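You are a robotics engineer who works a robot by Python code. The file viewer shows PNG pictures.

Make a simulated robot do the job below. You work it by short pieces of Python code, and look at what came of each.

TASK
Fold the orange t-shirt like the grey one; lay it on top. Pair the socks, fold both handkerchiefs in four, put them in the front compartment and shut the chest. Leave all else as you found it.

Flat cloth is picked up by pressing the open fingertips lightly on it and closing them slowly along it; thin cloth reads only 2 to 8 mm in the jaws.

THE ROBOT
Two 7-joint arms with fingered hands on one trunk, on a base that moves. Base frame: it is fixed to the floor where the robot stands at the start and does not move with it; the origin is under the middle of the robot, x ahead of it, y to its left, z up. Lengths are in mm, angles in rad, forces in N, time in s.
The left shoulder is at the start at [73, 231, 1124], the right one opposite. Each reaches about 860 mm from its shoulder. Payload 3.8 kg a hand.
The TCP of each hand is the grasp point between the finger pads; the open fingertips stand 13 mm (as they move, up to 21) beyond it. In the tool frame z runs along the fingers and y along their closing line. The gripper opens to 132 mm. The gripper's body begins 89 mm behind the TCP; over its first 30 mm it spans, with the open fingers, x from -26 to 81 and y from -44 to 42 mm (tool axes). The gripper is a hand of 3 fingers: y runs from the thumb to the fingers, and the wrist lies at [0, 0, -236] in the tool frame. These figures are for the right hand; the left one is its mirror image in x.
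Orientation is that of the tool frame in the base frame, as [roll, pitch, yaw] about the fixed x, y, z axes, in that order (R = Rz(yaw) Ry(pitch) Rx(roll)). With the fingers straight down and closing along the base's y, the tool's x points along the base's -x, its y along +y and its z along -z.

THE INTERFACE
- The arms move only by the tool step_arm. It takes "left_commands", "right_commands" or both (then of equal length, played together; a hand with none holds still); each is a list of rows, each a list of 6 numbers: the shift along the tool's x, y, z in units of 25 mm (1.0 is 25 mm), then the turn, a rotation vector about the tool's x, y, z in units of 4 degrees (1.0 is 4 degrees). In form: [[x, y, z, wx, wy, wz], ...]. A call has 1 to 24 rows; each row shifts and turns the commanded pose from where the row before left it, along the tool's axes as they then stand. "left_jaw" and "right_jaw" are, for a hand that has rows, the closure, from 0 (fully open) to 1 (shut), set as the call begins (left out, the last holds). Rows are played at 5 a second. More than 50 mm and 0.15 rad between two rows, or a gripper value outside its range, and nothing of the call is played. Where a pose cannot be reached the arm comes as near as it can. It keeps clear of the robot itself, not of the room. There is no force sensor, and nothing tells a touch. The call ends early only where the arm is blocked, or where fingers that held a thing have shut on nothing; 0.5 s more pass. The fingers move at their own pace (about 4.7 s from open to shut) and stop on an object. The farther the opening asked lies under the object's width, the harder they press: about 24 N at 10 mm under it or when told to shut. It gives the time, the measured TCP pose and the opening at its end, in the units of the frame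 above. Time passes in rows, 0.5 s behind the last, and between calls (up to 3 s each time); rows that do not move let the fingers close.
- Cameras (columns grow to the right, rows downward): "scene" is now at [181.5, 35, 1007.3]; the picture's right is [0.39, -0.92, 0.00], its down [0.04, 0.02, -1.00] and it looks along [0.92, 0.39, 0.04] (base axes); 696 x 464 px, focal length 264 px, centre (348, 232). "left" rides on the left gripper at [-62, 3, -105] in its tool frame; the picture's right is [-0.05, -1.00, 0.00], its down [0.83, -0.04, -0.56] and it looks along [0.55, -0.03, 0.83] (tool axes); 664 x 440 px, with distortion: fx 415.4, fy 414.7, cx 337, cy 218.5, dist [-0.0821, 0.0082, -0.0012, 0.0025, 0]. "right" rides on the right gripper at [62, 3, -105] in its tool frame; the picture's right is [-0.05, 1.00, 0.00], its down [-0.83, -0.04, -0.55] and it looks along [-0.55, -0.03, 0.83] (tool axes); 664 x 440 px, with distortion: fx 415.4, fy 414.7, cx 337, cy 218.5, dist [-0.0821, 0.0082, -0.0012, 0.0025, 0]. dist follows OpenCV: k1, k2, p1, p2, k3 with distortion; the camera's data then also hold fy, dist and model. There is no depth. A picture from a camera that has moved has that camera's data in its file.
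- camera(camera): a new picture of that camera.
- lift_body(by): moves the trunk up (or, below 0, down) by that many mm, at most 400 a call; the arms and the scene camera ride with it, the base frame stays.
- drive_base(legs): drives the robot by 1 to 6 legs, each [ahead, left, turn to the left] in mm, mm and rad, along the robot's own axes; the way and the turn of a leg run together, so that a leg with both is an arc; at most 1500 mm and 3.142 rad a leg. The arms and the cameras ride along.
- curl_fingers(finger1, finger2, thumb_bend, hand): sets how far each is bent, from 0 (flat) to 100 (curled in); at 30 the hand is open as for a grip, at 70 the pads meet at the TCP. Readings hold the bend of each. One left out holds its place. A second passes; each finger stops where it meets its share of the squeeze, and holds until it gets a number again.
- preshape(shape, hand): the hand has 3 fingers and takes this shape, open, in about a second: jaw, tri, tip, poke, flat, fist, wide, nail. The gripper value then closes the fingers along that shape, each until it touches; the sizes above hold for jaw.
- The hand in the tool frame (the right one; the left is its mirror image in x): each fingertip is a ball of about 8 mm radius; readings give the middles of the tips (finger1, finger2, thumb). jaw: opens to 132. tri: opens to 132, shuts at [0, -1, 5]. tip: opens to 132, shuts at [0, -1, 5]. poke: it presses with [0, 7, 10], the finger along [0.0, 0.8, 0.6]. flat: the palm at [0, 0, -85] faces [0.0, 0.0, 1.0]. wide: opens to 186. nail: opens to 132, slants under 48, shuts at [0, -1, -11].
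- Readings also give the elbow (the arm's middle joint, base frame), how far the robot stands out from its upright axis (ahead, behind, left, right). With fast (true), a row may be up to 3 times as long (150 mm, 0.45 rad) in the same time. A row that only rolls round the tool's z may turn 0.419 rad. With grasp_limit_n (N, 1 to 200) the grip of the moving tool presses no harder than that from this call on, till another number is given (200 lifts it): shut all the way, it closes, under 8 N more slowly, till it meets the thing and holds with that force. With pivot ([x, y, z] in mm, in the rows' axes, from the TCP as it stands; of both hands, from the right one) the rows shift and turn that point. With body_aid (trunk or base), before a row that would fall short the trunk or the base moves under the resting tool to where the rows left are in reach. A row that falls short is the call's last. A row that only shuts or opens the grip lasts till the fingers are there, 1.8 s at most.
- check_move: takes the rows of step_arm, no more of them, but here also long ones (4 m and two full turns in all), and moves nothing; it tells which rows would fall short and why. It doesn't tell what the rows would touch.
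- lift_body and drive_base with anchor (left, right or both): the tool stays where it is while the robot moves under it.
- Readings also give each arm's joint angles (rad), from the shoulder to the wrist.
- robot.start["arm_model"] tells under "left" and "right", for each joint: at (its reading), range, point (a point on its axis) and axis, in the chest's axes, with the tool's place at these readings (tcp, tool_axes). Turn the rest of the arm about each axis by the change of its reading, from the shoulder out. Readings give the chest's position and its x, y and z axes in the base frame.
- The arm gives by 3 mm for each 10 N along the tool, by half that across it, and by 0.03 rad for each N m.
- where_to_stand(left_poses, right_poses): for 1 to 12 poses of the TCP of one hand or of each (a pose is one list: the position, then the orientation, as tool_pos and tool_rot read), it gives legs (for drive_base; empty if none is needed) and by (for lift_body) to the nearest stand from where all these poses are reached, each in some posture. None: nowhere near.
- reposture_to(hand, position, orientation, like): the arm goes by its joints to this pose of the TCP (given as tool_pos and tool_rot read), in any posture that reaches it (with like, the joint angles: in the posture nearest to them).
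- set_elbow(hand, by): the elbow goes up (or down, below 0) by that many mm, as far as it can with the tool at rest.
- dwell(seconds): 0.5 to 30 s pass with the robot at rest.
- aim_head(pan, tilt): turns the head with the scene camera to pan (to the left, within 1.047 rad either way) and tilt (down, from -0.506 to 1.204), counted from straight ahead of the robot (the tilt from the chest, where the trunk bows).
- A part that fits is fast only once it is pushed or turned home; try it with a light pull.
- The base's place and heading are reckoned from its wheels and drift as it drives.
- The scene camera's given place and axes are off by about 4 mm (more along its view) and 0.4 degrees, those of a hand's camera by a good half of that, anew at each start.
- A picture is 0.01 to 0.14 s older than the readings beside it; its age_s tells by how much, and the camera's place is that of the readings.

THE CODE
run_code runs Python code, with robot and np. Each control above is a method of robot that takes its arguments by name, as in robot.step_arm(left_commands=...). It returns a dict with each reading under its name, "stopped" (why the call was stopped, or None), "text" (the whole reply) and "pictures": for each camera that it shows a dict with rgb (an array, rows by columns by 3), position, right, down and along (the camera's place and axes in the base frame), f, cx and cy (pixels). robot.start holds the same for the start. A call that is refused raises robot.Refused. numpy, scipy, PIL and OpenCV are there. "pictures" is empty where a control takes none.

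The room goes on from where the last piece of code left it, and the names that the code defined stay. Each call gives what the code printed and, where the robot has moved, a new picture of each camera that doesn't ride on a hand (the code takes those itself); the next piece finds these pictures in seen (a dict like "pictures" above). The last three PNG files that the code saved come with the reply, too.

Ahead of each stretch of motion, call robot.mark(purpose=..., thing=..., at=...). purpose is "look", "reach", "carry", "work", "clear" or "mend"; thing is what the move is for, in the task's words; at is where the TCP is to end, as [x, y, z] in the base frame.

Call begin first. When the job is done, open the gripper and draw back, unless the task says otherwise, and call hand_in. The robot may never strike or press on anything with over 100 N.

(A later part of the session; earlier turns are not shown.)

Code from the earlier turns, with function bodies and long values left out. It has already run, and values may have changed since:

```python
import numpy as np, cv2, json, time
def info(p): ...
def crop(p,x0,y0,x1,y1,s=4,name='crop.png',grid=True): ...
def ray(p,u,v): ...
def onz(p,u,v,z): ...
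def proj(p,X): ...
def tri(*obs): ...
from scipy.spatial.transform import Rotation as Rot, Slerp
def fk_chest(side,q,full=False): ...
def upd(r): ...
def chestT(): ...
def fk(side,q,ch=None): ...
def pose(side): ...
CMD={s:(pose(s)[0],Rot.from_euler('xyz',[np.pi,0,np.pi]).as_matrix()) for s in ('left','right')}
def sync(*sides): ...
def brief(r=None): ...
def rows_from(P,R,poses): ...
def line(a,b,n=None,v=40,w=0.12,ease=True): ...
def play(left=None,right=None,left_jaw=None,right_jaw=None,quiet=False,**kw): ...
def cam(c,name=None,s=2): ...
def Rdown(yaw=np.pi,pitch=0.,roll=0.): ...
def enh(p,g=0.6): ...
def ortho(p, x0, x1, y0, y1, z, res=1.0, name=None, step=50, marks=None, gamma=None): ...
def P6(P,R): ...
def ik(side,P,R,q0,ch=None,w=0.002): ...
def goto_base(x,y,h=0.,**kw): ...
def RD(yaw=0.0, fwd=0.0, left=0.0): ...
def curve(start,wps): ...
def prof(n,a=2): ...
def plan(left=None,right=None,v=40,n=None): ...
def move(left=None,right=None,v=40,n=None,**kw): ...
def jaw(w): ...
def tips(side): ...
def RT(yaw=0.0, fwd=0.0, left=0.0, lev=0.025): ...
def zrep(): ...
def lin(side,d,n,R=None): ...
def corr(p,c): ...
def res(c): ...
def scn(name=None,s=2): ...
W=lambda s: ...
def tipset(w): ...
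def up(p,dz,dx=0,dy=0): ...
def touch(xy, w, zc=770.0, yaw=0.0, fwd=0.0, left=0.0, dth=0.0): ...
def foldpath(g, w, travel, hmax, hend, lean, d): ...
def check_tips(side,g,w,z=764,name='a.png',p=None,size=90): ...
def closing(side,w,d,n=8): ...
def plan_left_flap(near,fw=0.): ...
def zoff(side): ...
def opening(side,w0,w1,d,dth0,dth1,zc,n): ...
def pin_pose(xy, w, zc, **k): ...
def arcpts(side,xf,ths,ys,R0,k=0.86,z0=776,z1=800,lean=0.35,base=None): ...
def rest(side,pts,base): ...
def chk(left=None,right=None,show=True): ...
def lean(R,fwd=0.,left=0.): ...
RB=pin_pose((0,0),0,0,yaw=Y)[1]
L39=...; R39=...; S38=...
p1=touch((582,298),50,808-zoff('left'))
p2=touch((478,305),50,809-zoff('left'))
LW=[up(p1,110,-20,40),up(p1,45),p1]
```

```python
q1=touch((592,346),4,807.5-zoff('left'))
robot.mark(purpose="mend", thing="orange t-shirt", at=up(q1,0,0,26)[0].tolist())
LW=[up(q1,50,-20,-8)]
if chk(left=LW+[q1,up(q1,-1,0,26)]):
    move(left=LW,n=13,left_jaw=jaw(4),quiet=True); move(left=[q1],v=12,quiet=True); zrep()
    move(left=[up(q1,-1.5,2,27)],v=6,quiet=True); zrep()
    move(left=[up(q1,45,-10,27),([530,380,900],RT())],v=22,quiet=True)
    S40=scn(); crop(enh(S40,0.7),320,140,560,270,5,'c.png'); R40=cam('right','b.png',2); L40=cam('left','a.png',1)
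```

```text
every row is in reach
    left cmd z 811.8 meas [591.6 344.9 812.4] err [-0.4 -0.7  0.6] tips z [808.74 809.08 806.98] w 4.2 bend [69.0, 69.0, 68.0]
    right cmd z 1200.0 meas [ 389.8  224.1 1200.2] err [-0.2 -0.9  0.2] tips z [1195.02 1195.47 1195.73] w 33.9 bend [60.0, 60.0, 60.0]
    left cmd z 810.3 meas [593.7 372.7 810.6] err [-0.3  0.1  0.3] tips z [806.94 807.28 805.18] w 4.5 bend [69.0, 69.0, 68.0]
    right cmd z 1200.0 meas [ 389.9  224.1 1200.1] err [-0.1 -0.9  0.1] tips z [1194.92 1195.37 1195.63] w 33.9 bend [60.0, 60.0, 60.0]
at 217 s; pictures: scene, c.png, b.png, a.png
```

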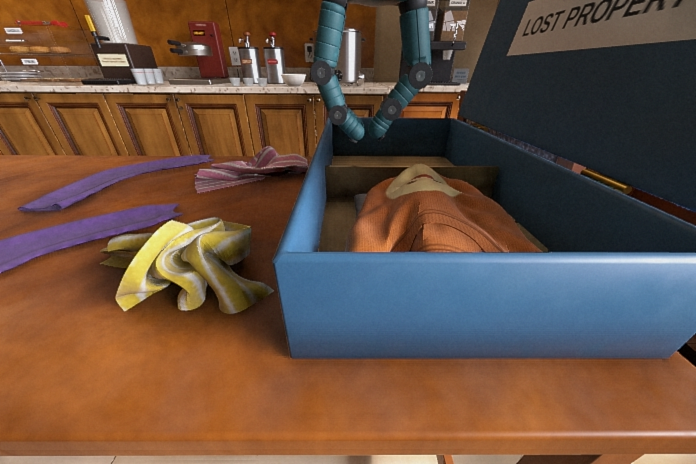

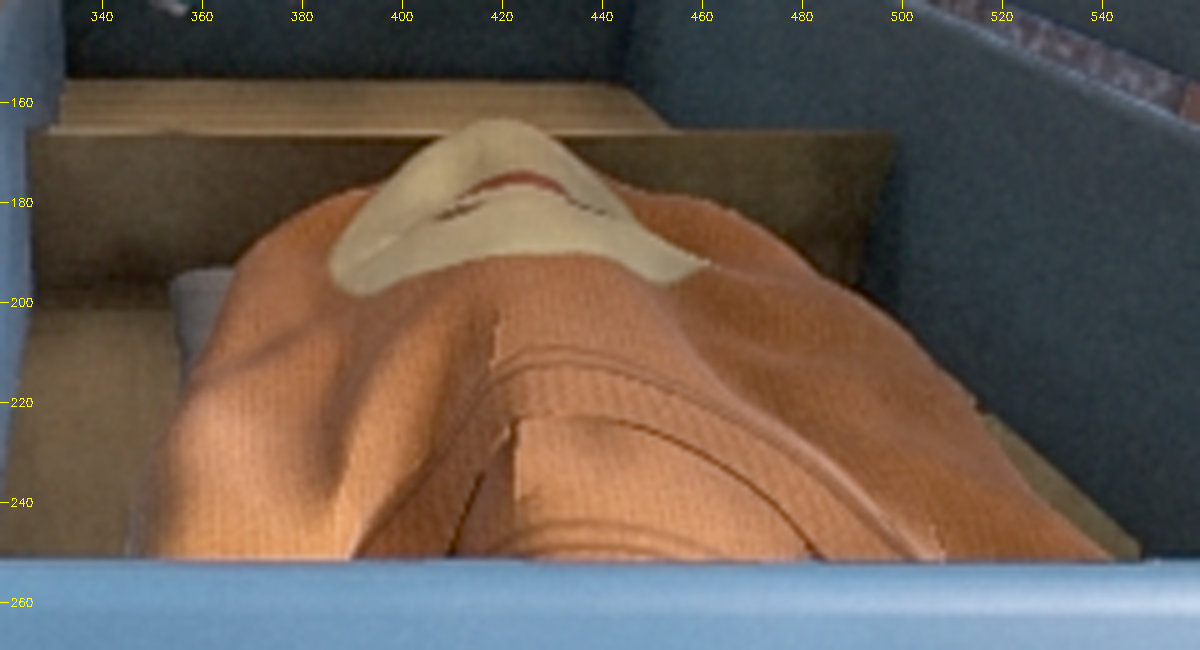

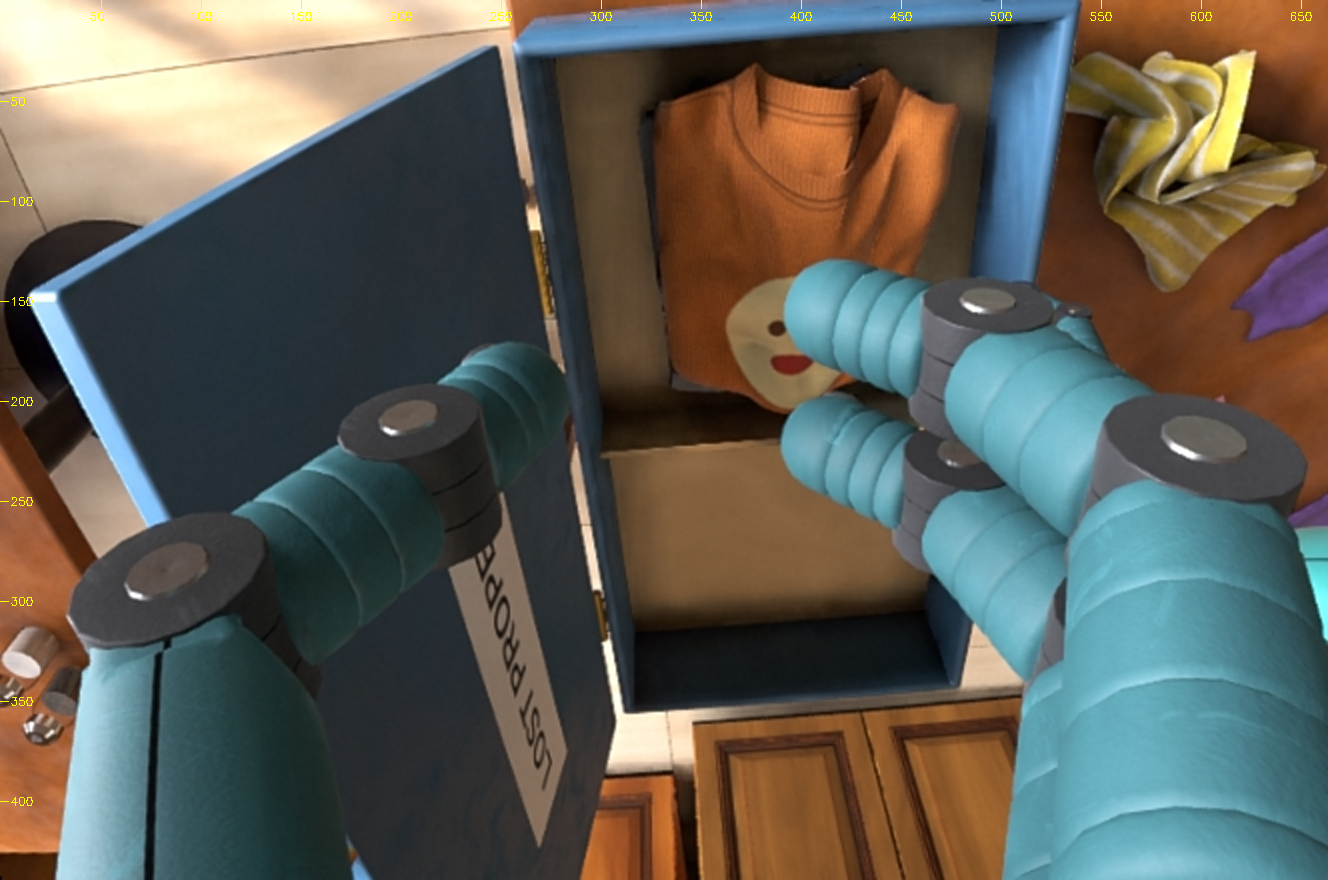

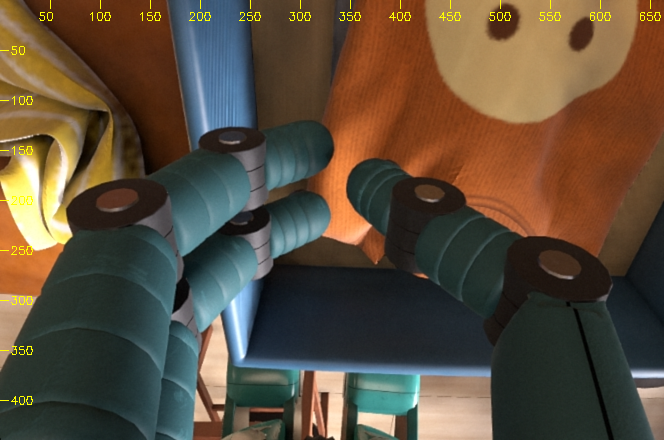

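```python
print('lip',tri((S40,420,163),(R40,393,206)))
q2=touch((614,302),4,807-zoff('left')); q3=touch((497,308),4,812-zoff('left'))
LW=[up(q2,60,-25,10),up(q2,35,-8),q2]
if chk(left=LW+[up(q2,45),up(q3,45),q3]):
    move(left=LW,v=16,quiet=True); zrep()
    move(left=[up(q2,42),up(q3,42),q3],v=16,quiet=True); zrep()
    robot.mark(purpose="clear", thing="orange t-shirt", at=[520,480,960])
    move(left=[up(q3,55),([520,480,960],RT())],v=32,quiet=True)
    S41=scn(); crop(enh(S41,0.7),320,140,560,270,5,'c.png'); R41=cam('right','b.png',2)
```

```text
lip (array([628.67, 297.39, 833.45]), [1.9, 1.9])
every row is in reach
    left cmd z 811.2 meas [613.5 301.2 812.1] err [-0.5 -0.4  0.9] tips z [808.37 808.81 806.71] w 4.5 bend [69.0, 69.0, 68.0]
    right cmd z 1200.0 meas [ 389.7  224.1 1200.2] err [-0.3 -0.9  0.2] tips z [1195.02 1195.47 1195.73] w 33.9 bend [60.0, 60.0, 60.0]
    left cmd z 816.2 meas [497.  306.7 816.8] err [ 0.  -0.9  0.6] tips z [811.3  813.53 811.33] w 4.2 bend [68.0, 69.0, 68.0]
    right cmd z 1200.0 meas [ 389.7  224.2 1200.2] err [-0.3 -0.8  0.2] tips z [1195.02 1195.47 1195.73] w 33.9 bend [60.0, 60.0, 60.0]
at 226 s; pictures: scene, c.png, b.png
```

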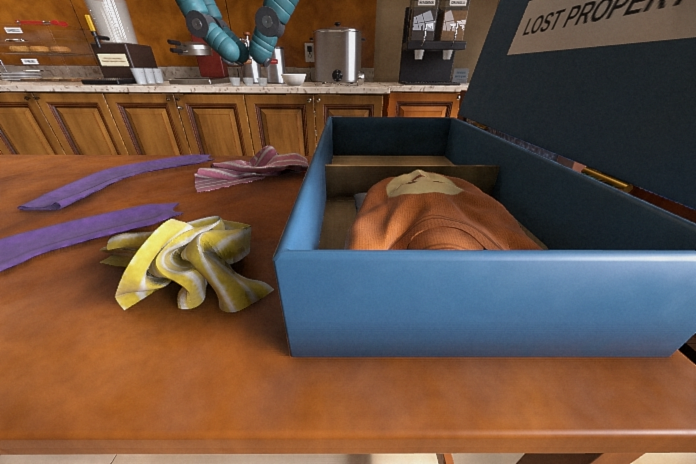

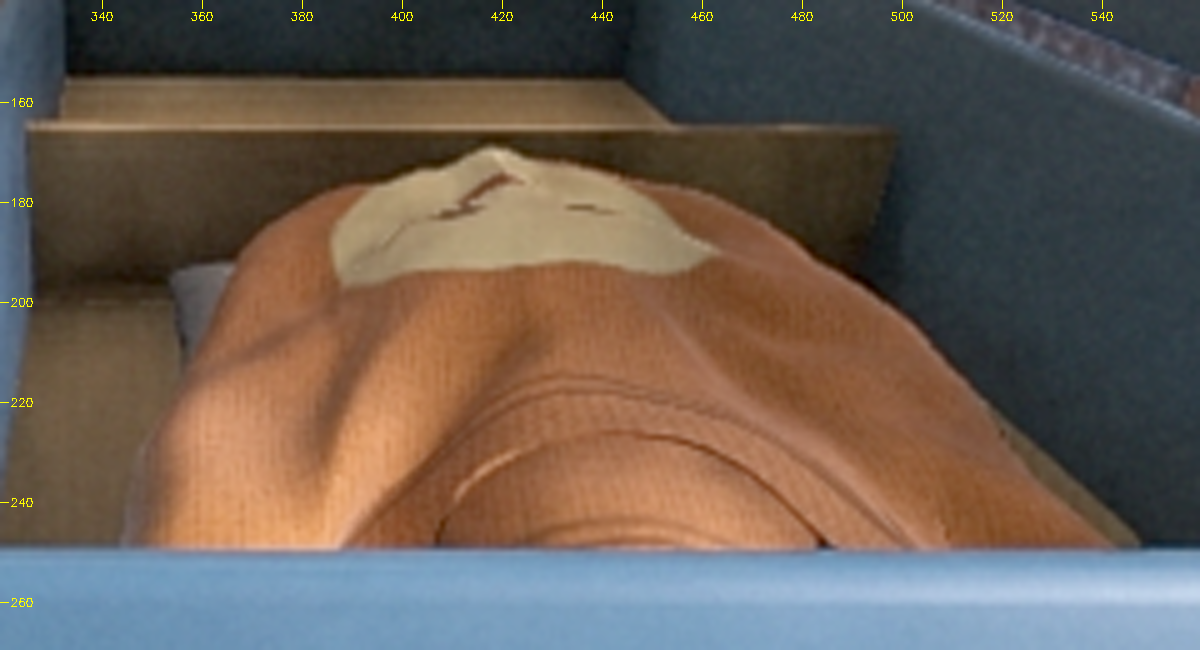

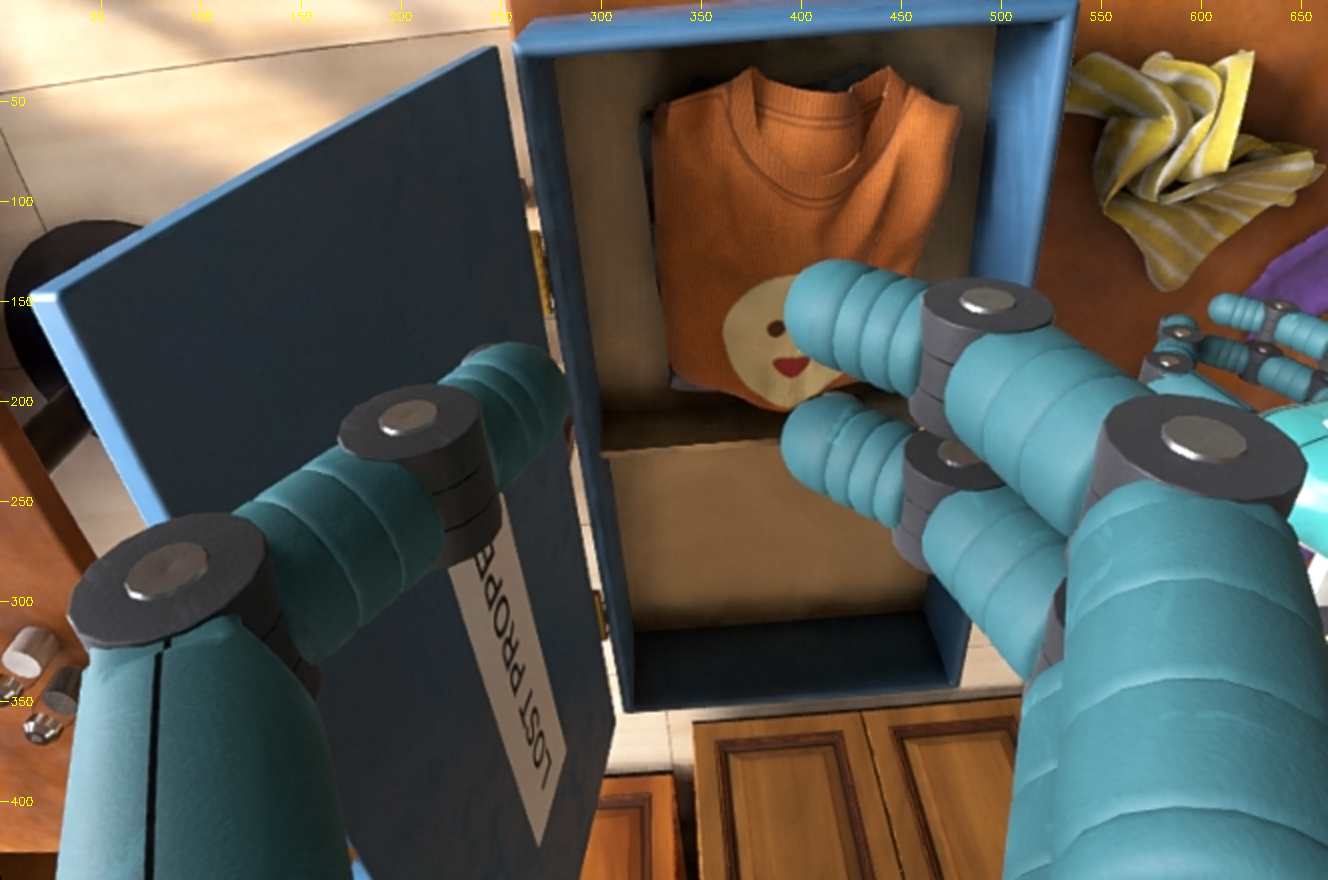

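```python
robot.mark(purpose="reach", thing="socks", at=[428,788,775])
goto_base(105,755,0.)
S42=scn(); R42=cam('right'); L42=cam('left')
ortho(R42,300,950,560,1000,770,0.6,'a.png'); ortho(S42,300,950,560,1000,770,0.6,'b.png');
```

```text
t 229.6 stop None base [98.4, 756.5, 0.004] chest [134.9, 755.4, 1094.7] bow 24.6 travel [-394.0, 87.0] head [0.002, 0.55]
  left [558.9 839.8 960. ] [3.114, 0.004, 3.138] w 2.2 q [2.386, 0.99, -1.693, 1.864, -1.168, 1.374, -0.295] elb [447.0, 1107.1, 1250.0] err [0. 0. 0.] 0.0
  right [ 428.2  585.6 1199.7] [3.119, 0.002, 3.135] w 33.9 q [2.653, 1.332, -1.246, 1.894, 2.405, -1.943, -0.206] elb [352.2, 325.0, 1301.9] err [0. 0. 0.] 0.0
at 230 s; pictures: scene, a.png, b.png
```

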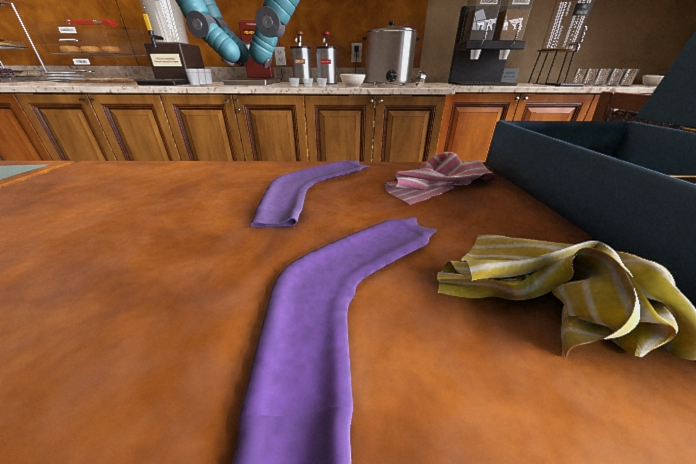

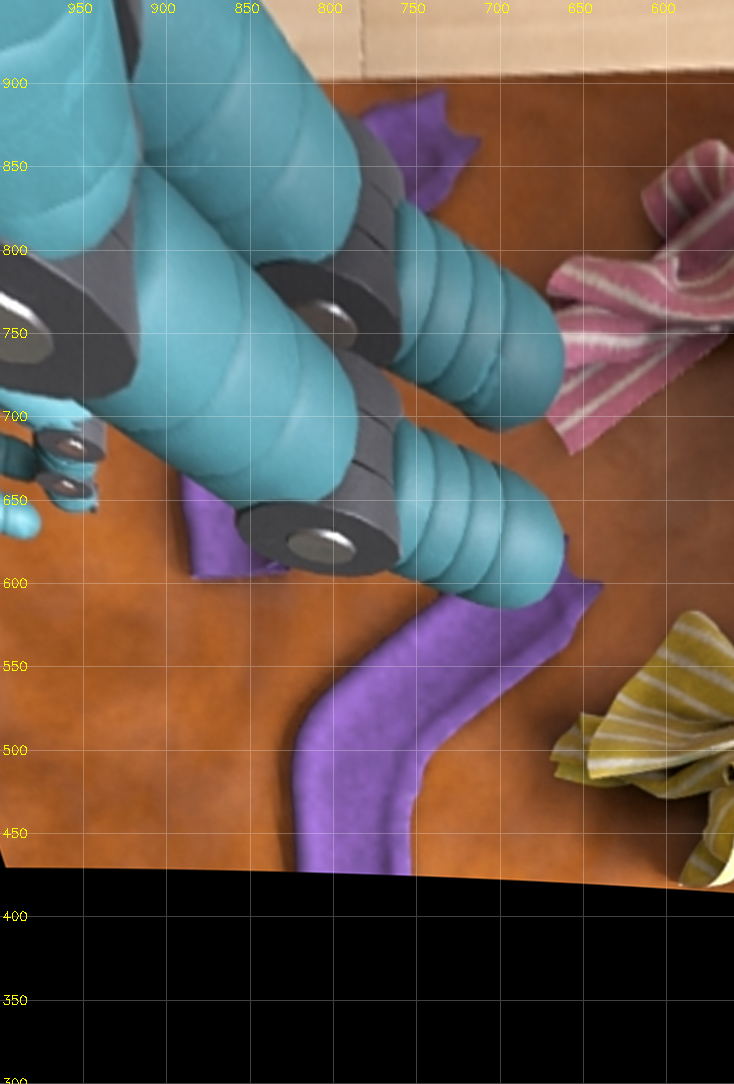

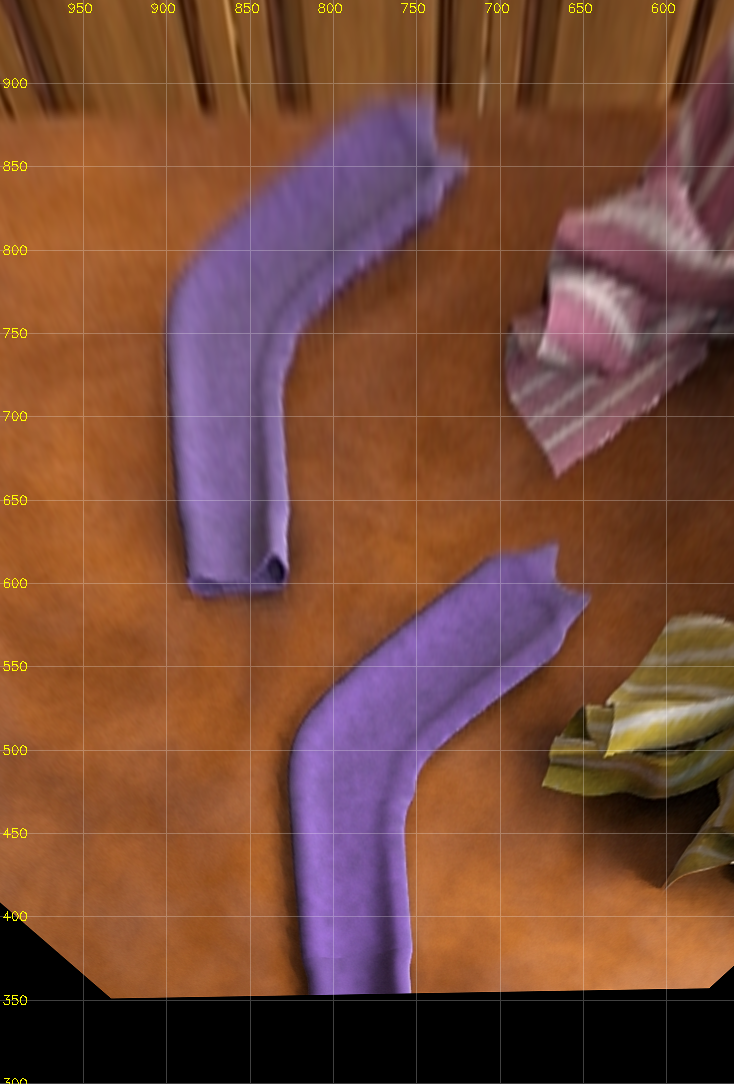

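```python
kR=touch((420,786),28,768); kL=touch((558,713),28,767.5,yaw=-0.87)
RW=[([430,700,1050],RT()),up(kR,110),up(kR,50)]; LW=[([565,790,930],RT(-0.3)),up(kL,100),up(kL,50)]
if chk(left=LW+[kL],right=RW+[kR]):
    move(left=LW,right=RW,v=40,left_jaw=jaw(28),right_jaw=jaw(28))
    R43=check_tips('right',kR,28,768,'a.png'); L43=check_tips('left',kL,28,768,'b.png')
```

```text
every row is in reach
t 232.6 stop None base [98.4, 756.7, 0.004] chest [134.8, 756.1, 1094.8] bow 24.6 travel [-394.0, 87.0] head [0.002, 0.55]
  left [557.5 713.6 822. ] [3.105, -0.002, 2.271] w 27.2 q [2.152, 0.539, -1.688, 1.632, -1.421, 1.234, -0.939] elb [500.1, 985.1, 1158.1] err [-0.4  0.7 -0.1] 0.003
  right [419.2 787.3 823.1] [3.105, -0.003, -3.138] w 26.6 q [2.208, 0.593, -1.7, 2.128, 1.606, -1.114, 0.393] elb [497.0, 516.1, 1180.1] err [-0.8  1.5  0.5] 0.005
at 233 s; pictures: scene, a.png, b.png
```

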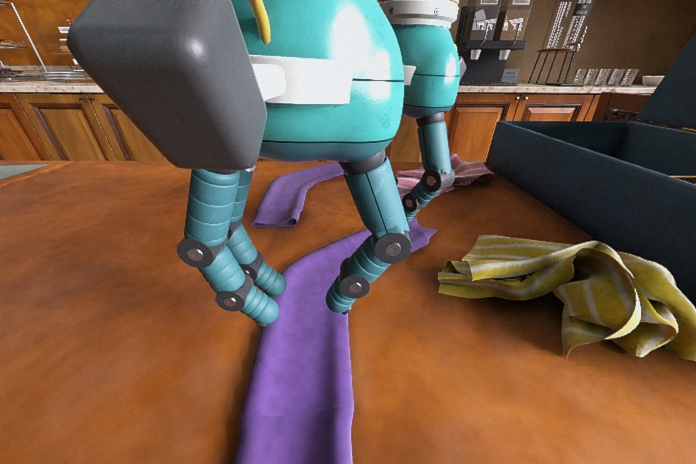

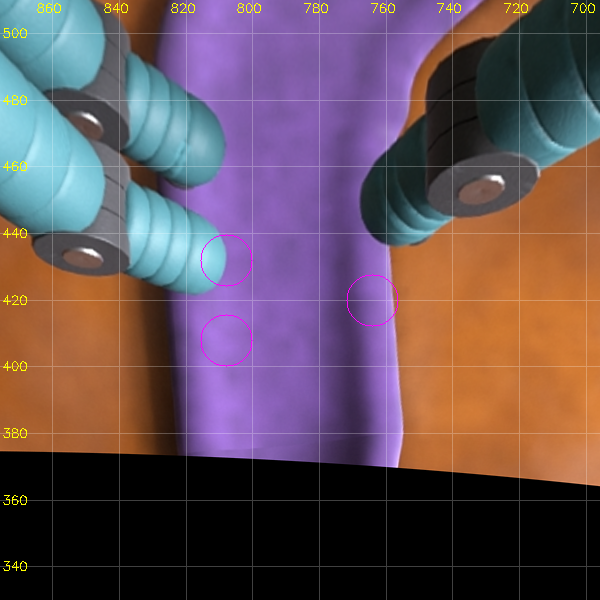

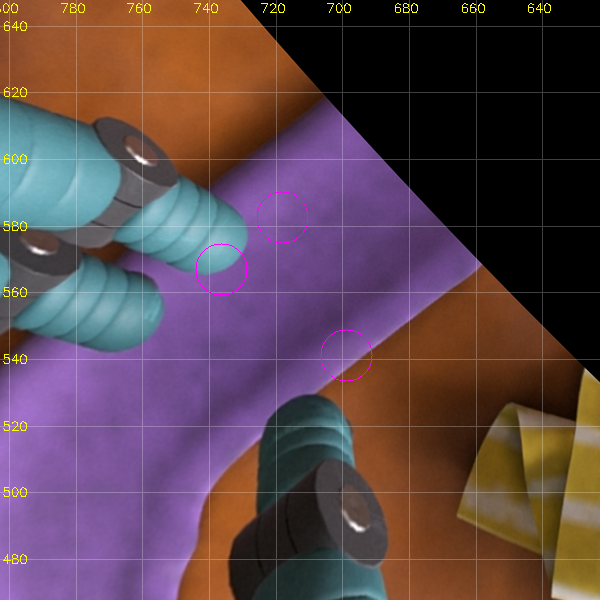

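```python
kR=touch((420,789.5),28,768.5-zoff('right')); kL=touch((565,718),28,767.5-zoff('left'),yaw=-0.87)
move(left=[up(kL,25),kL],right=[up(kR,25),kR],v=14,quiet=True); zrep()
play(left=[CMD['left']]*7,right=[CMD['right']]*7,left_jaw=1,right_jaw=1,quiet=True); zrep()
robot.mark(purpose="carry", thing="socks", at=[689,865,785])
move(left=[up(kL,50)],right=[up(kR,50)],v=12,quiet=True); zrep()
R44=cam('right','a.png',1); L44=cam('left','b.png',1)
```

```text
left cmd z 772.3 meas [564.2 718.  773.8] err [-0.7  0.1  1.5] tips z [768.29 769.62 768.86] w 27.2 bend [61.0, 62.0, 61.0]
    right cmd z 772.7 meas [419.5 790.8 775.3] err [-0.5  1.5  2.6] tips z [769.22 769.87 770.5 ] w 26.9 bend [62.0, 62.0, 61.0]
    left cmd z 772.3 meas [564.3 717.9 773.8] err [-0.6  0.   1.5] tips z [768.03 767.61 769.85] w 0.0 bend [72.0, 71.0, 70.0]
    right cmd z 772.7 meas [419.8 791.  775.1] err [-0.2  1.7  2.4] tips z [771.81 768.6  771.1 ] w 0.0 bend [73.0, 71.0, 70.0]
    left cmd z 822.3 meas [565.1 718.5 822.6] err [0.2 0.6 0.3] tips z [816.81 816.44 817.7 ] w 0.0 bend [72.0, 71.0, 70.0]
    right cmd z 822.7 meas [419.6 790.5 823.1] err [-0.4  1.2  0.4] tips z [819.01 816.56 819.12] w 0.0 bend [74.0, 71.0, 70.0]
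at 239 s; pictures: scene, a.png, b.png
```

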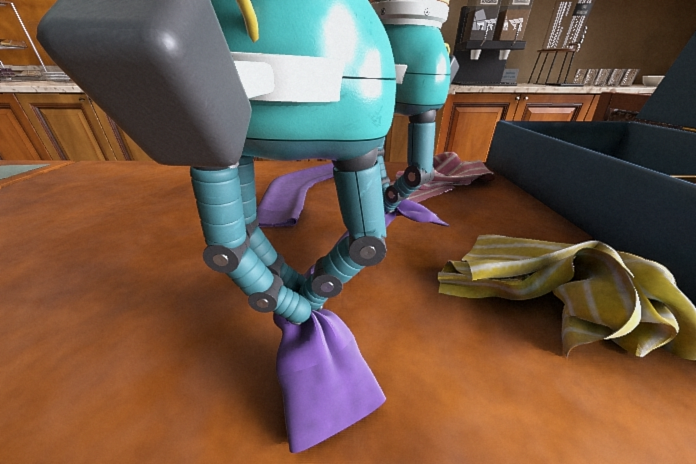

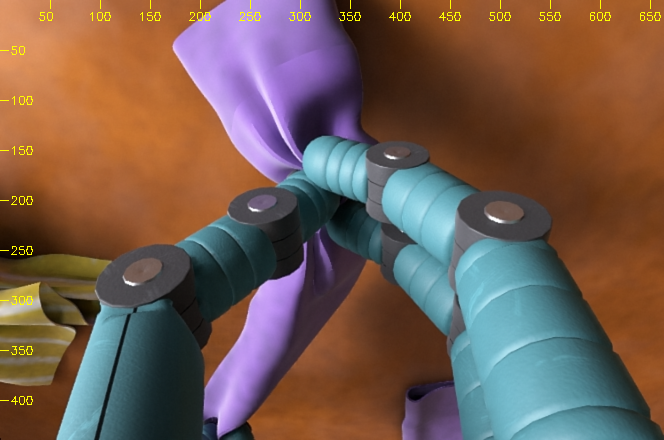

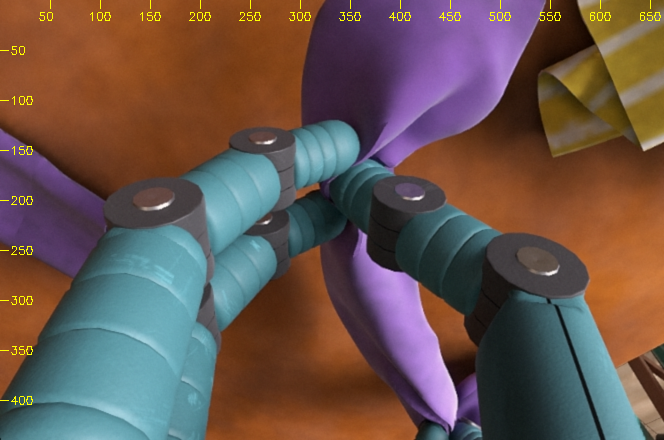

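```python
move(left=[up(kL,80,20,10)],right=[up(kR,80,20,10)],v=20,quiet=True)
Lrel=CMD['left'][0]-CMD['right'][0]
goto_base(225,800,0.)
tR=(np.array([686,864.5,kR[0][2]+65]),kR[1]); tL=(tR[0]+Lrel,kL[1])
if chk(left=[tL,up(tL,-55)],right=[tR,up(tR,-55)]): move(left=[tL],right=[tR],v=24)
R45=cam('right','a.png',1); L45=cam('left','b.png',1); S45=scn(); crop(S45,120,120,460,340,3,'c.png')
```

```text
t 242.2 stop None base [222.9, 799.1, 0.004] chest [259.9, 799.2, 1094.7] bow 24.6 travel [-394.0, 87.0] head [0.002, 0.55]
  left [709.8 771.1 852.3] [3.105, -0.002, 2.269] w 0.0 q [2.178, 0.59, -1.66, 1.576, -1.368, 1.288, -1.045] elb [622.0, 1041.0, 1171.0] err [0. 0. 0.] 0.0
  right [564.4 843.5 852.7] [3.105, -0.004, -3.138] w 0.0 q [2.25, 0.602, -1.651, 2.046, 1.712, -1.155, 0.293] elb [617.0, 560.0, 1195.0] err [0. 0. 0.] 0.0
every row is in reach
t 244.4 stop None base [223.3, 799.2, 0.004] chest [259.4, 799.1, 1094.8] bow 24.5 travel [-394.0, 87.0] head [0.002, 0.55]
  left [831.2 793.2 837.8] [3.103, 0.0, 2.271] w 0.0 q [2.08, 0.45, -1.637, 0.981, -1.339, 1.363, -1.499] elb [628.1, 1005.9, 1129.0] err [0.3 0.1 0.5] 0.001
  right [685.8 864.2 837.6] [3.105, 0.002, 3.138] w 0.0 q [2.159, 0.529, -1.653, 1.583, 1.775, -1.218, -0.106] elb [625.1, 575.0, 1161.1] err [-0.2 -0.3 -0.1] 0.005
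at 245 s; pictures: scene, a.png, b.png, c.png
```

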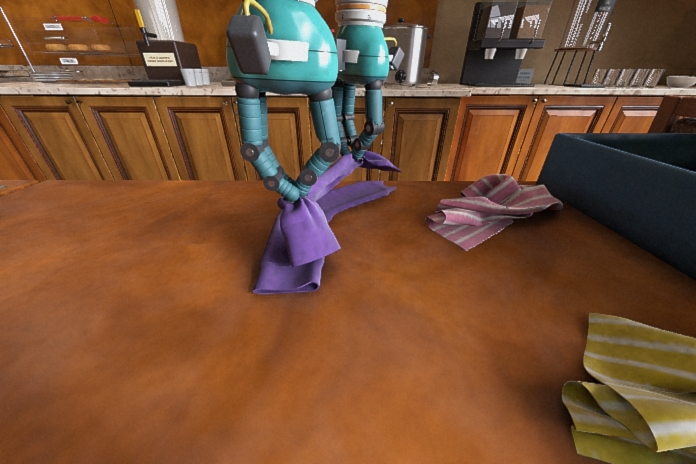

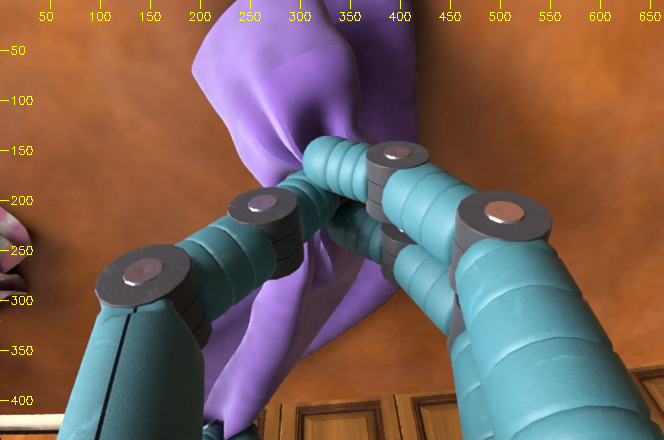

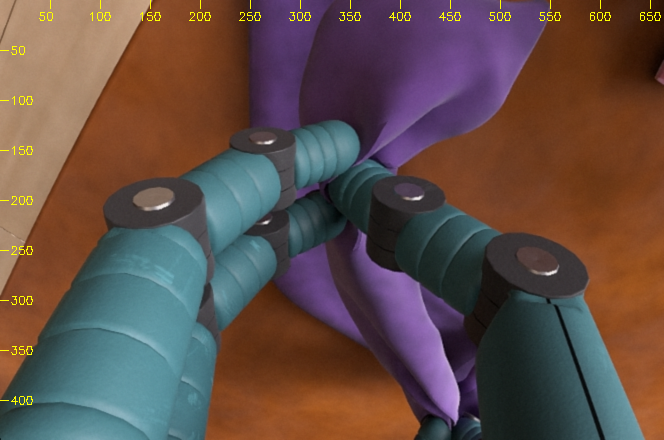

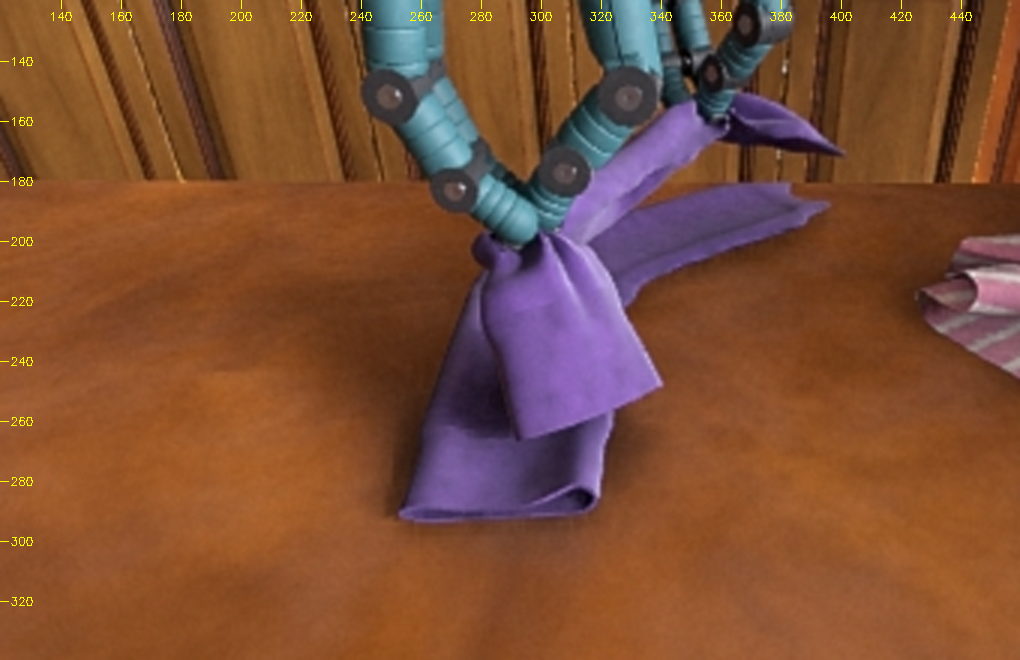

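```python
print('lower cuff',onz(S45,253,291,763),onz(S45,319,287,765),'upper cuff',tri((S45,340,248),(R45,192,68)),'toe low',onz(S45,395,188,766))
RR=Rot.from_euler('z',-0.25).as_matrix()@kR[1]
A=[up(tL,-28,-8,0),up(tL,-57,0,0)]; B=[(tR[0]+[-8,2,-25],RR),(tR[0]+[0,1,-57],RR)]
if chk(left=A,right=B): move(left=A,right=B,v=9,quiet=True); zrep()
R46=cam('right','a.png',1); L46=cam('left','b.png',1); S46=scn(); crop(S46,120,120,460,340,3,'c.png')
```

```text
lower cuff [609.08 891.17 763.  ] [613.77 828.57 765.  ] upper cuff (array([659.75, 811.1 , 778.25]), [1.1, 1.1]) toe low [864.96 721.11 766.  ]
every row is in reach
    left cmd z 780.3 meas [831.3 793.8 780.7] err [0.4 0.7 0.4] tips z [774.58 774.52 775.8 ] w 0.0 bend [72.0, 71.0, 70.0]
    right cmd z 780.7 meas [685.8 865.5 780.7] err [-0.2  0.   0. ] tips z [777.9  774.23 776.72] w 0.0 bend [74.0, 71.0, 70.0]
at 249 s; pictures: scene, a.png, b.png, c.png
```

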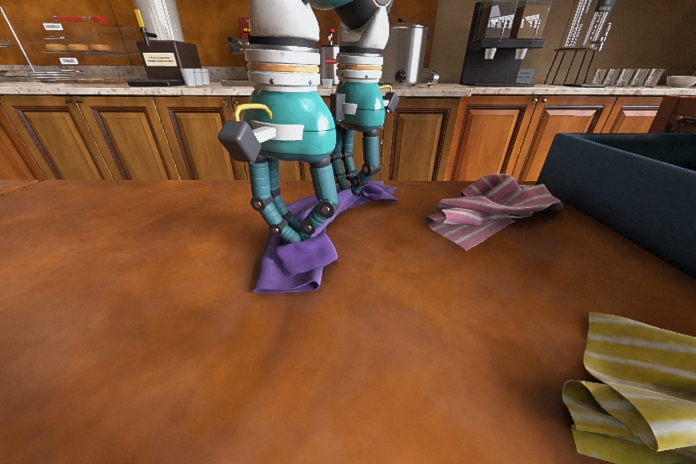

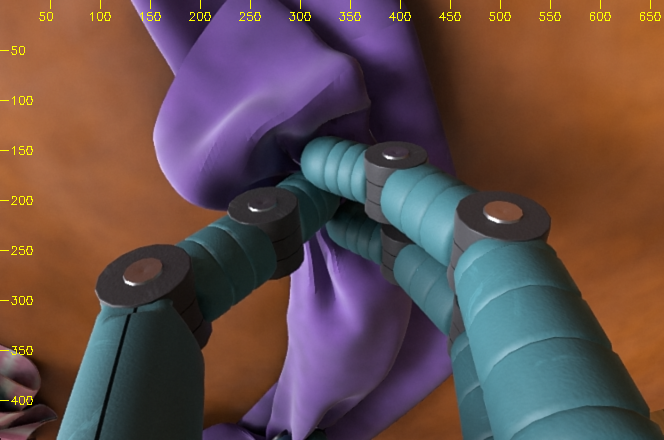

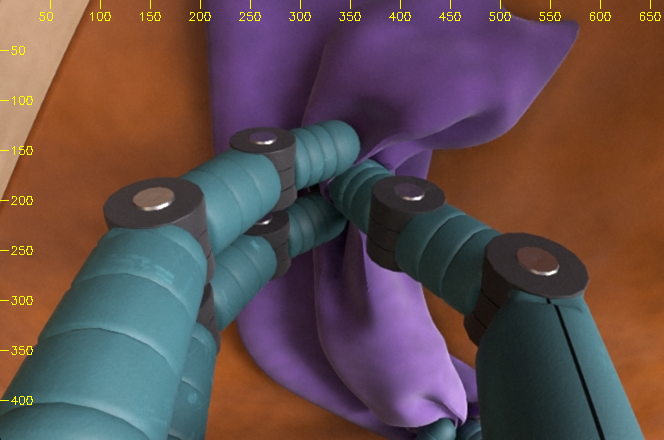

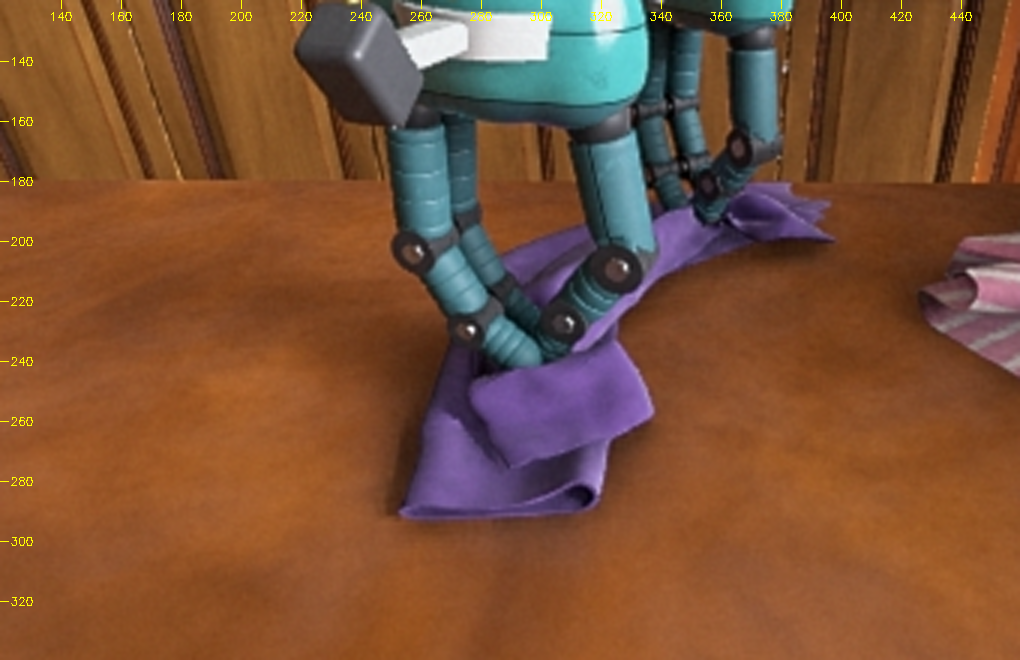

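```python
robot.mark(purpose="clear", thing="socks", at=[600,830,900])
play(left=[up(CMD['left'],2)]*6,right=[up(CMD['right'],2)]*6,left_jaw=jaw(30),right_jaw=jaw(30),quiet=True)
A=[up(CMD['left'],50),([800,900,950],RT(-0.6))]; B=[up(CMD['right'],50),([610,790,920],RT())]
if chk(left=A,right=B): move(left=A,right=B,v=26)
R47=cam('right','a.png',2); S47=scn(); ortho(S47,560,950,650,950,770,0.4,'b.png',step=20); crop(S47,220,160,430,310,5,'c.png')
```

```text
every row is in reach
t 252.6 stop None base [223.3, 799.2, 0.004] chest [259.4, 799.2, 1094.8] bow 24.5 travel [-394.0, 87.0] head [0.002, 0.55]
  left [799.2 900.1 950.7] [3.119, 0.002, 2.543] w 31.4 q [2.231, 0.864, -1.614, 1.384, -1.244, 1.482, -1.216] elb [600.9, 1122.0, 1205.9] err [-0.8  0.1  0.7] 0.003
  right [609.8 789.9 920.5] [3.119, -0.002, 3.14] w 31.7 q [2.306, 0.829, -1.587, 2.032, 1.871, -1.281, 0.058] elb [598.1, 493.9, 1227.0] err [-0.2 -0.1  0.5] 0.004
at 253 s; pictures: scene, a.png, b.png, c.png
```

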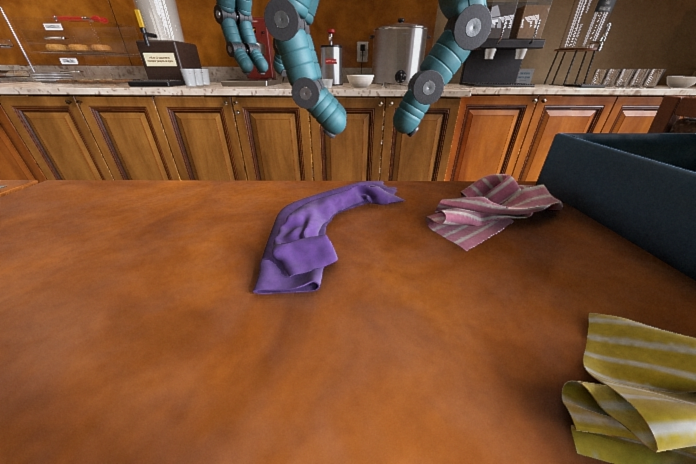

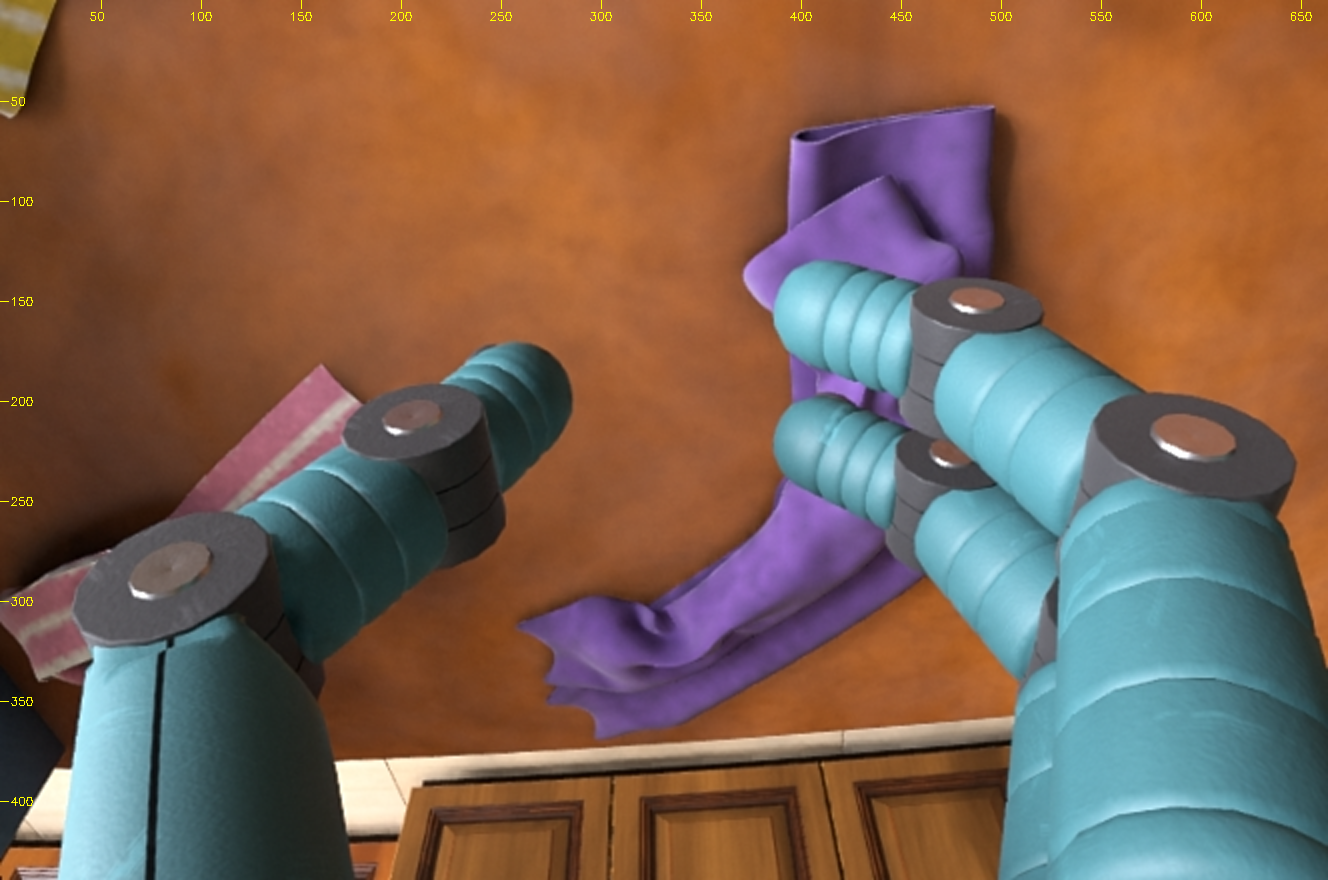

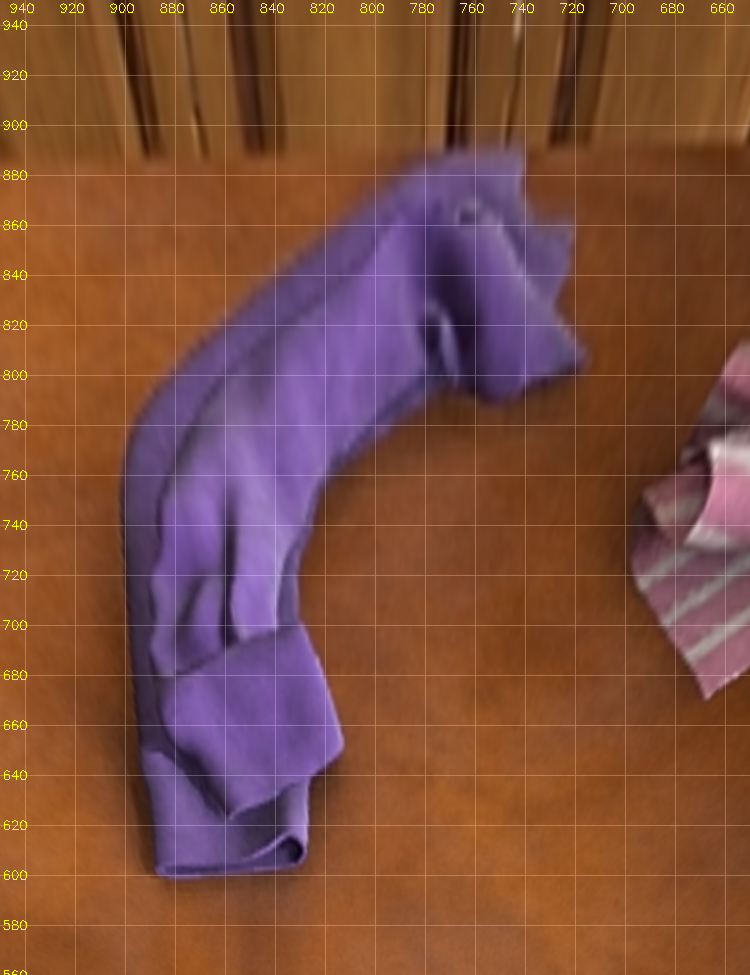

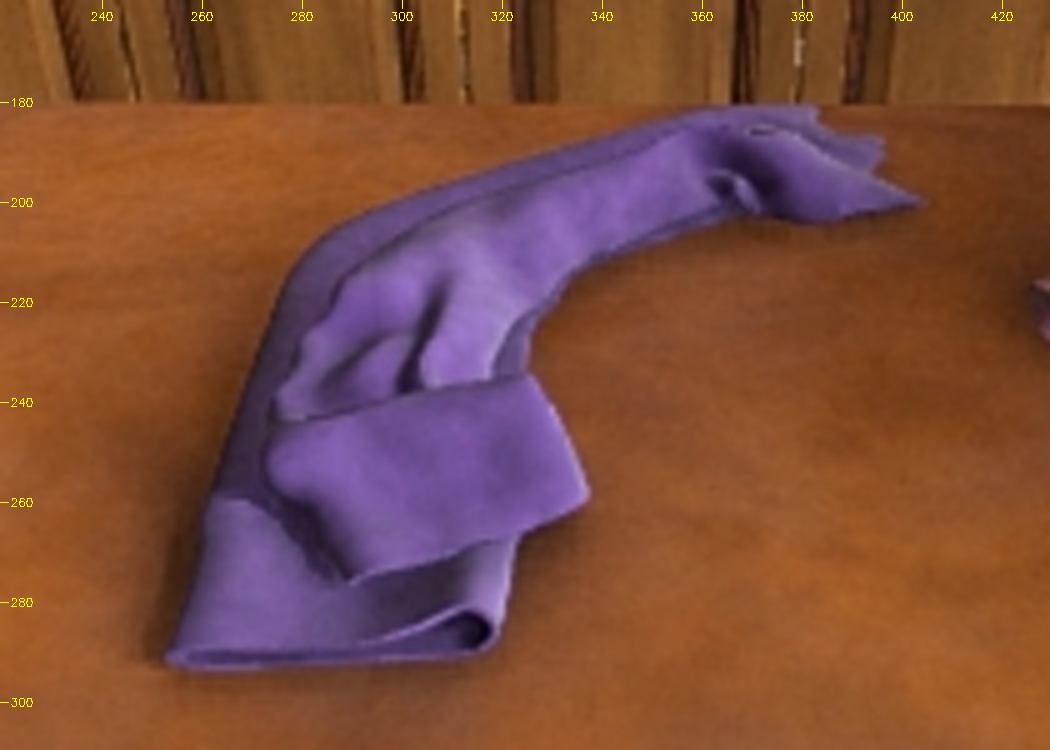

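```python
print('cuff',tri((R47,444,88),(S47,290,276)),tri((R47,371,136),(S47,338,258)),'toe',tri((R47,258,313),(S47,404,200)),'low toe',tri((R47,273,351),(S47,396,188)),tri((R47,299,369),(S47,383,181)))
robot.mark(purpose="work", thing="socks", at=[620,862,776])
pL=touch((815,808),10,770.3-zoff('left'),yaw=-0.6); cR=touch((652,842),14,772.3-zoff('right'))
cR2=(cR[0]+[-33,20,0],Rot.from_euler('z',-0.3).as_matrix()@cR[1])
tL1=touch((838,748),10,771.3-zoff('left'),yaw=-0.6,fwd=0.1); tL2=up(tL1,0,26,2)
A=[up(pL,60),pL]; B=[up(cR,60,-10,-10),cR]
if chk(left=A+[pL,up(tL1,30),tL1,tL2],right=B+[cR2]*4):
    move(left=A,right=B,v=20,left_jaw=jaw(10),right_jaw=jaw(14),quiet=True); zrep()
    move(right=[cR2],v=7,quiet=True); zrep()
    S48=scn(); crop(S48,220,160,430,310,5,'c.png'); R48=cam('right','a.png',1)
```

```text
cuff (array([625.34, 859.18, 768.24]), [0.6, 0.6]) (array([654.24, 812.9 , 769.52]), [0.8, 0.8]) toe (array([817.46, 712.52, 764.72]), [0.4, 0.4]) low toe (array([872.91, 717.61, 762.84]), [0.3, 0.3]) (array([898.37, 739.61, 766.22]), [0.6, 0.6])
every row is in reach
    left cmd z 774.2 meas [814.6 807.3 775.5] err [-0.2 -0.5  1.3] tips z [770.65 771.35 770.41] w 9.6 bend [67.0, 67.0, 67.0]
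    right cmd z 776.4 meas [652.2 841.2 777.1] err [ 0.2 -0.5  0.7] tips z [772.67 772.64 772.14] w 13.1 bend [65.0, 66.0, 66.0]
    left cmd z 774.2 meas [814.6 807.6 775.5] err [-0.2 -0.2  1.3] tips z [770.65 771.35 770.41] w 9.6 bend [67.0, 67.0, 67.0]
    right cmd z 776.4 meas [618.6 861.3 776.2] err [-0.4 -0.4 -0.2] tips z [771.79 771.84 771.17] w 14.4 bend [66.0, 66.0, 66.0]
at 260 s; pictures: scene, c.png, a.png
```

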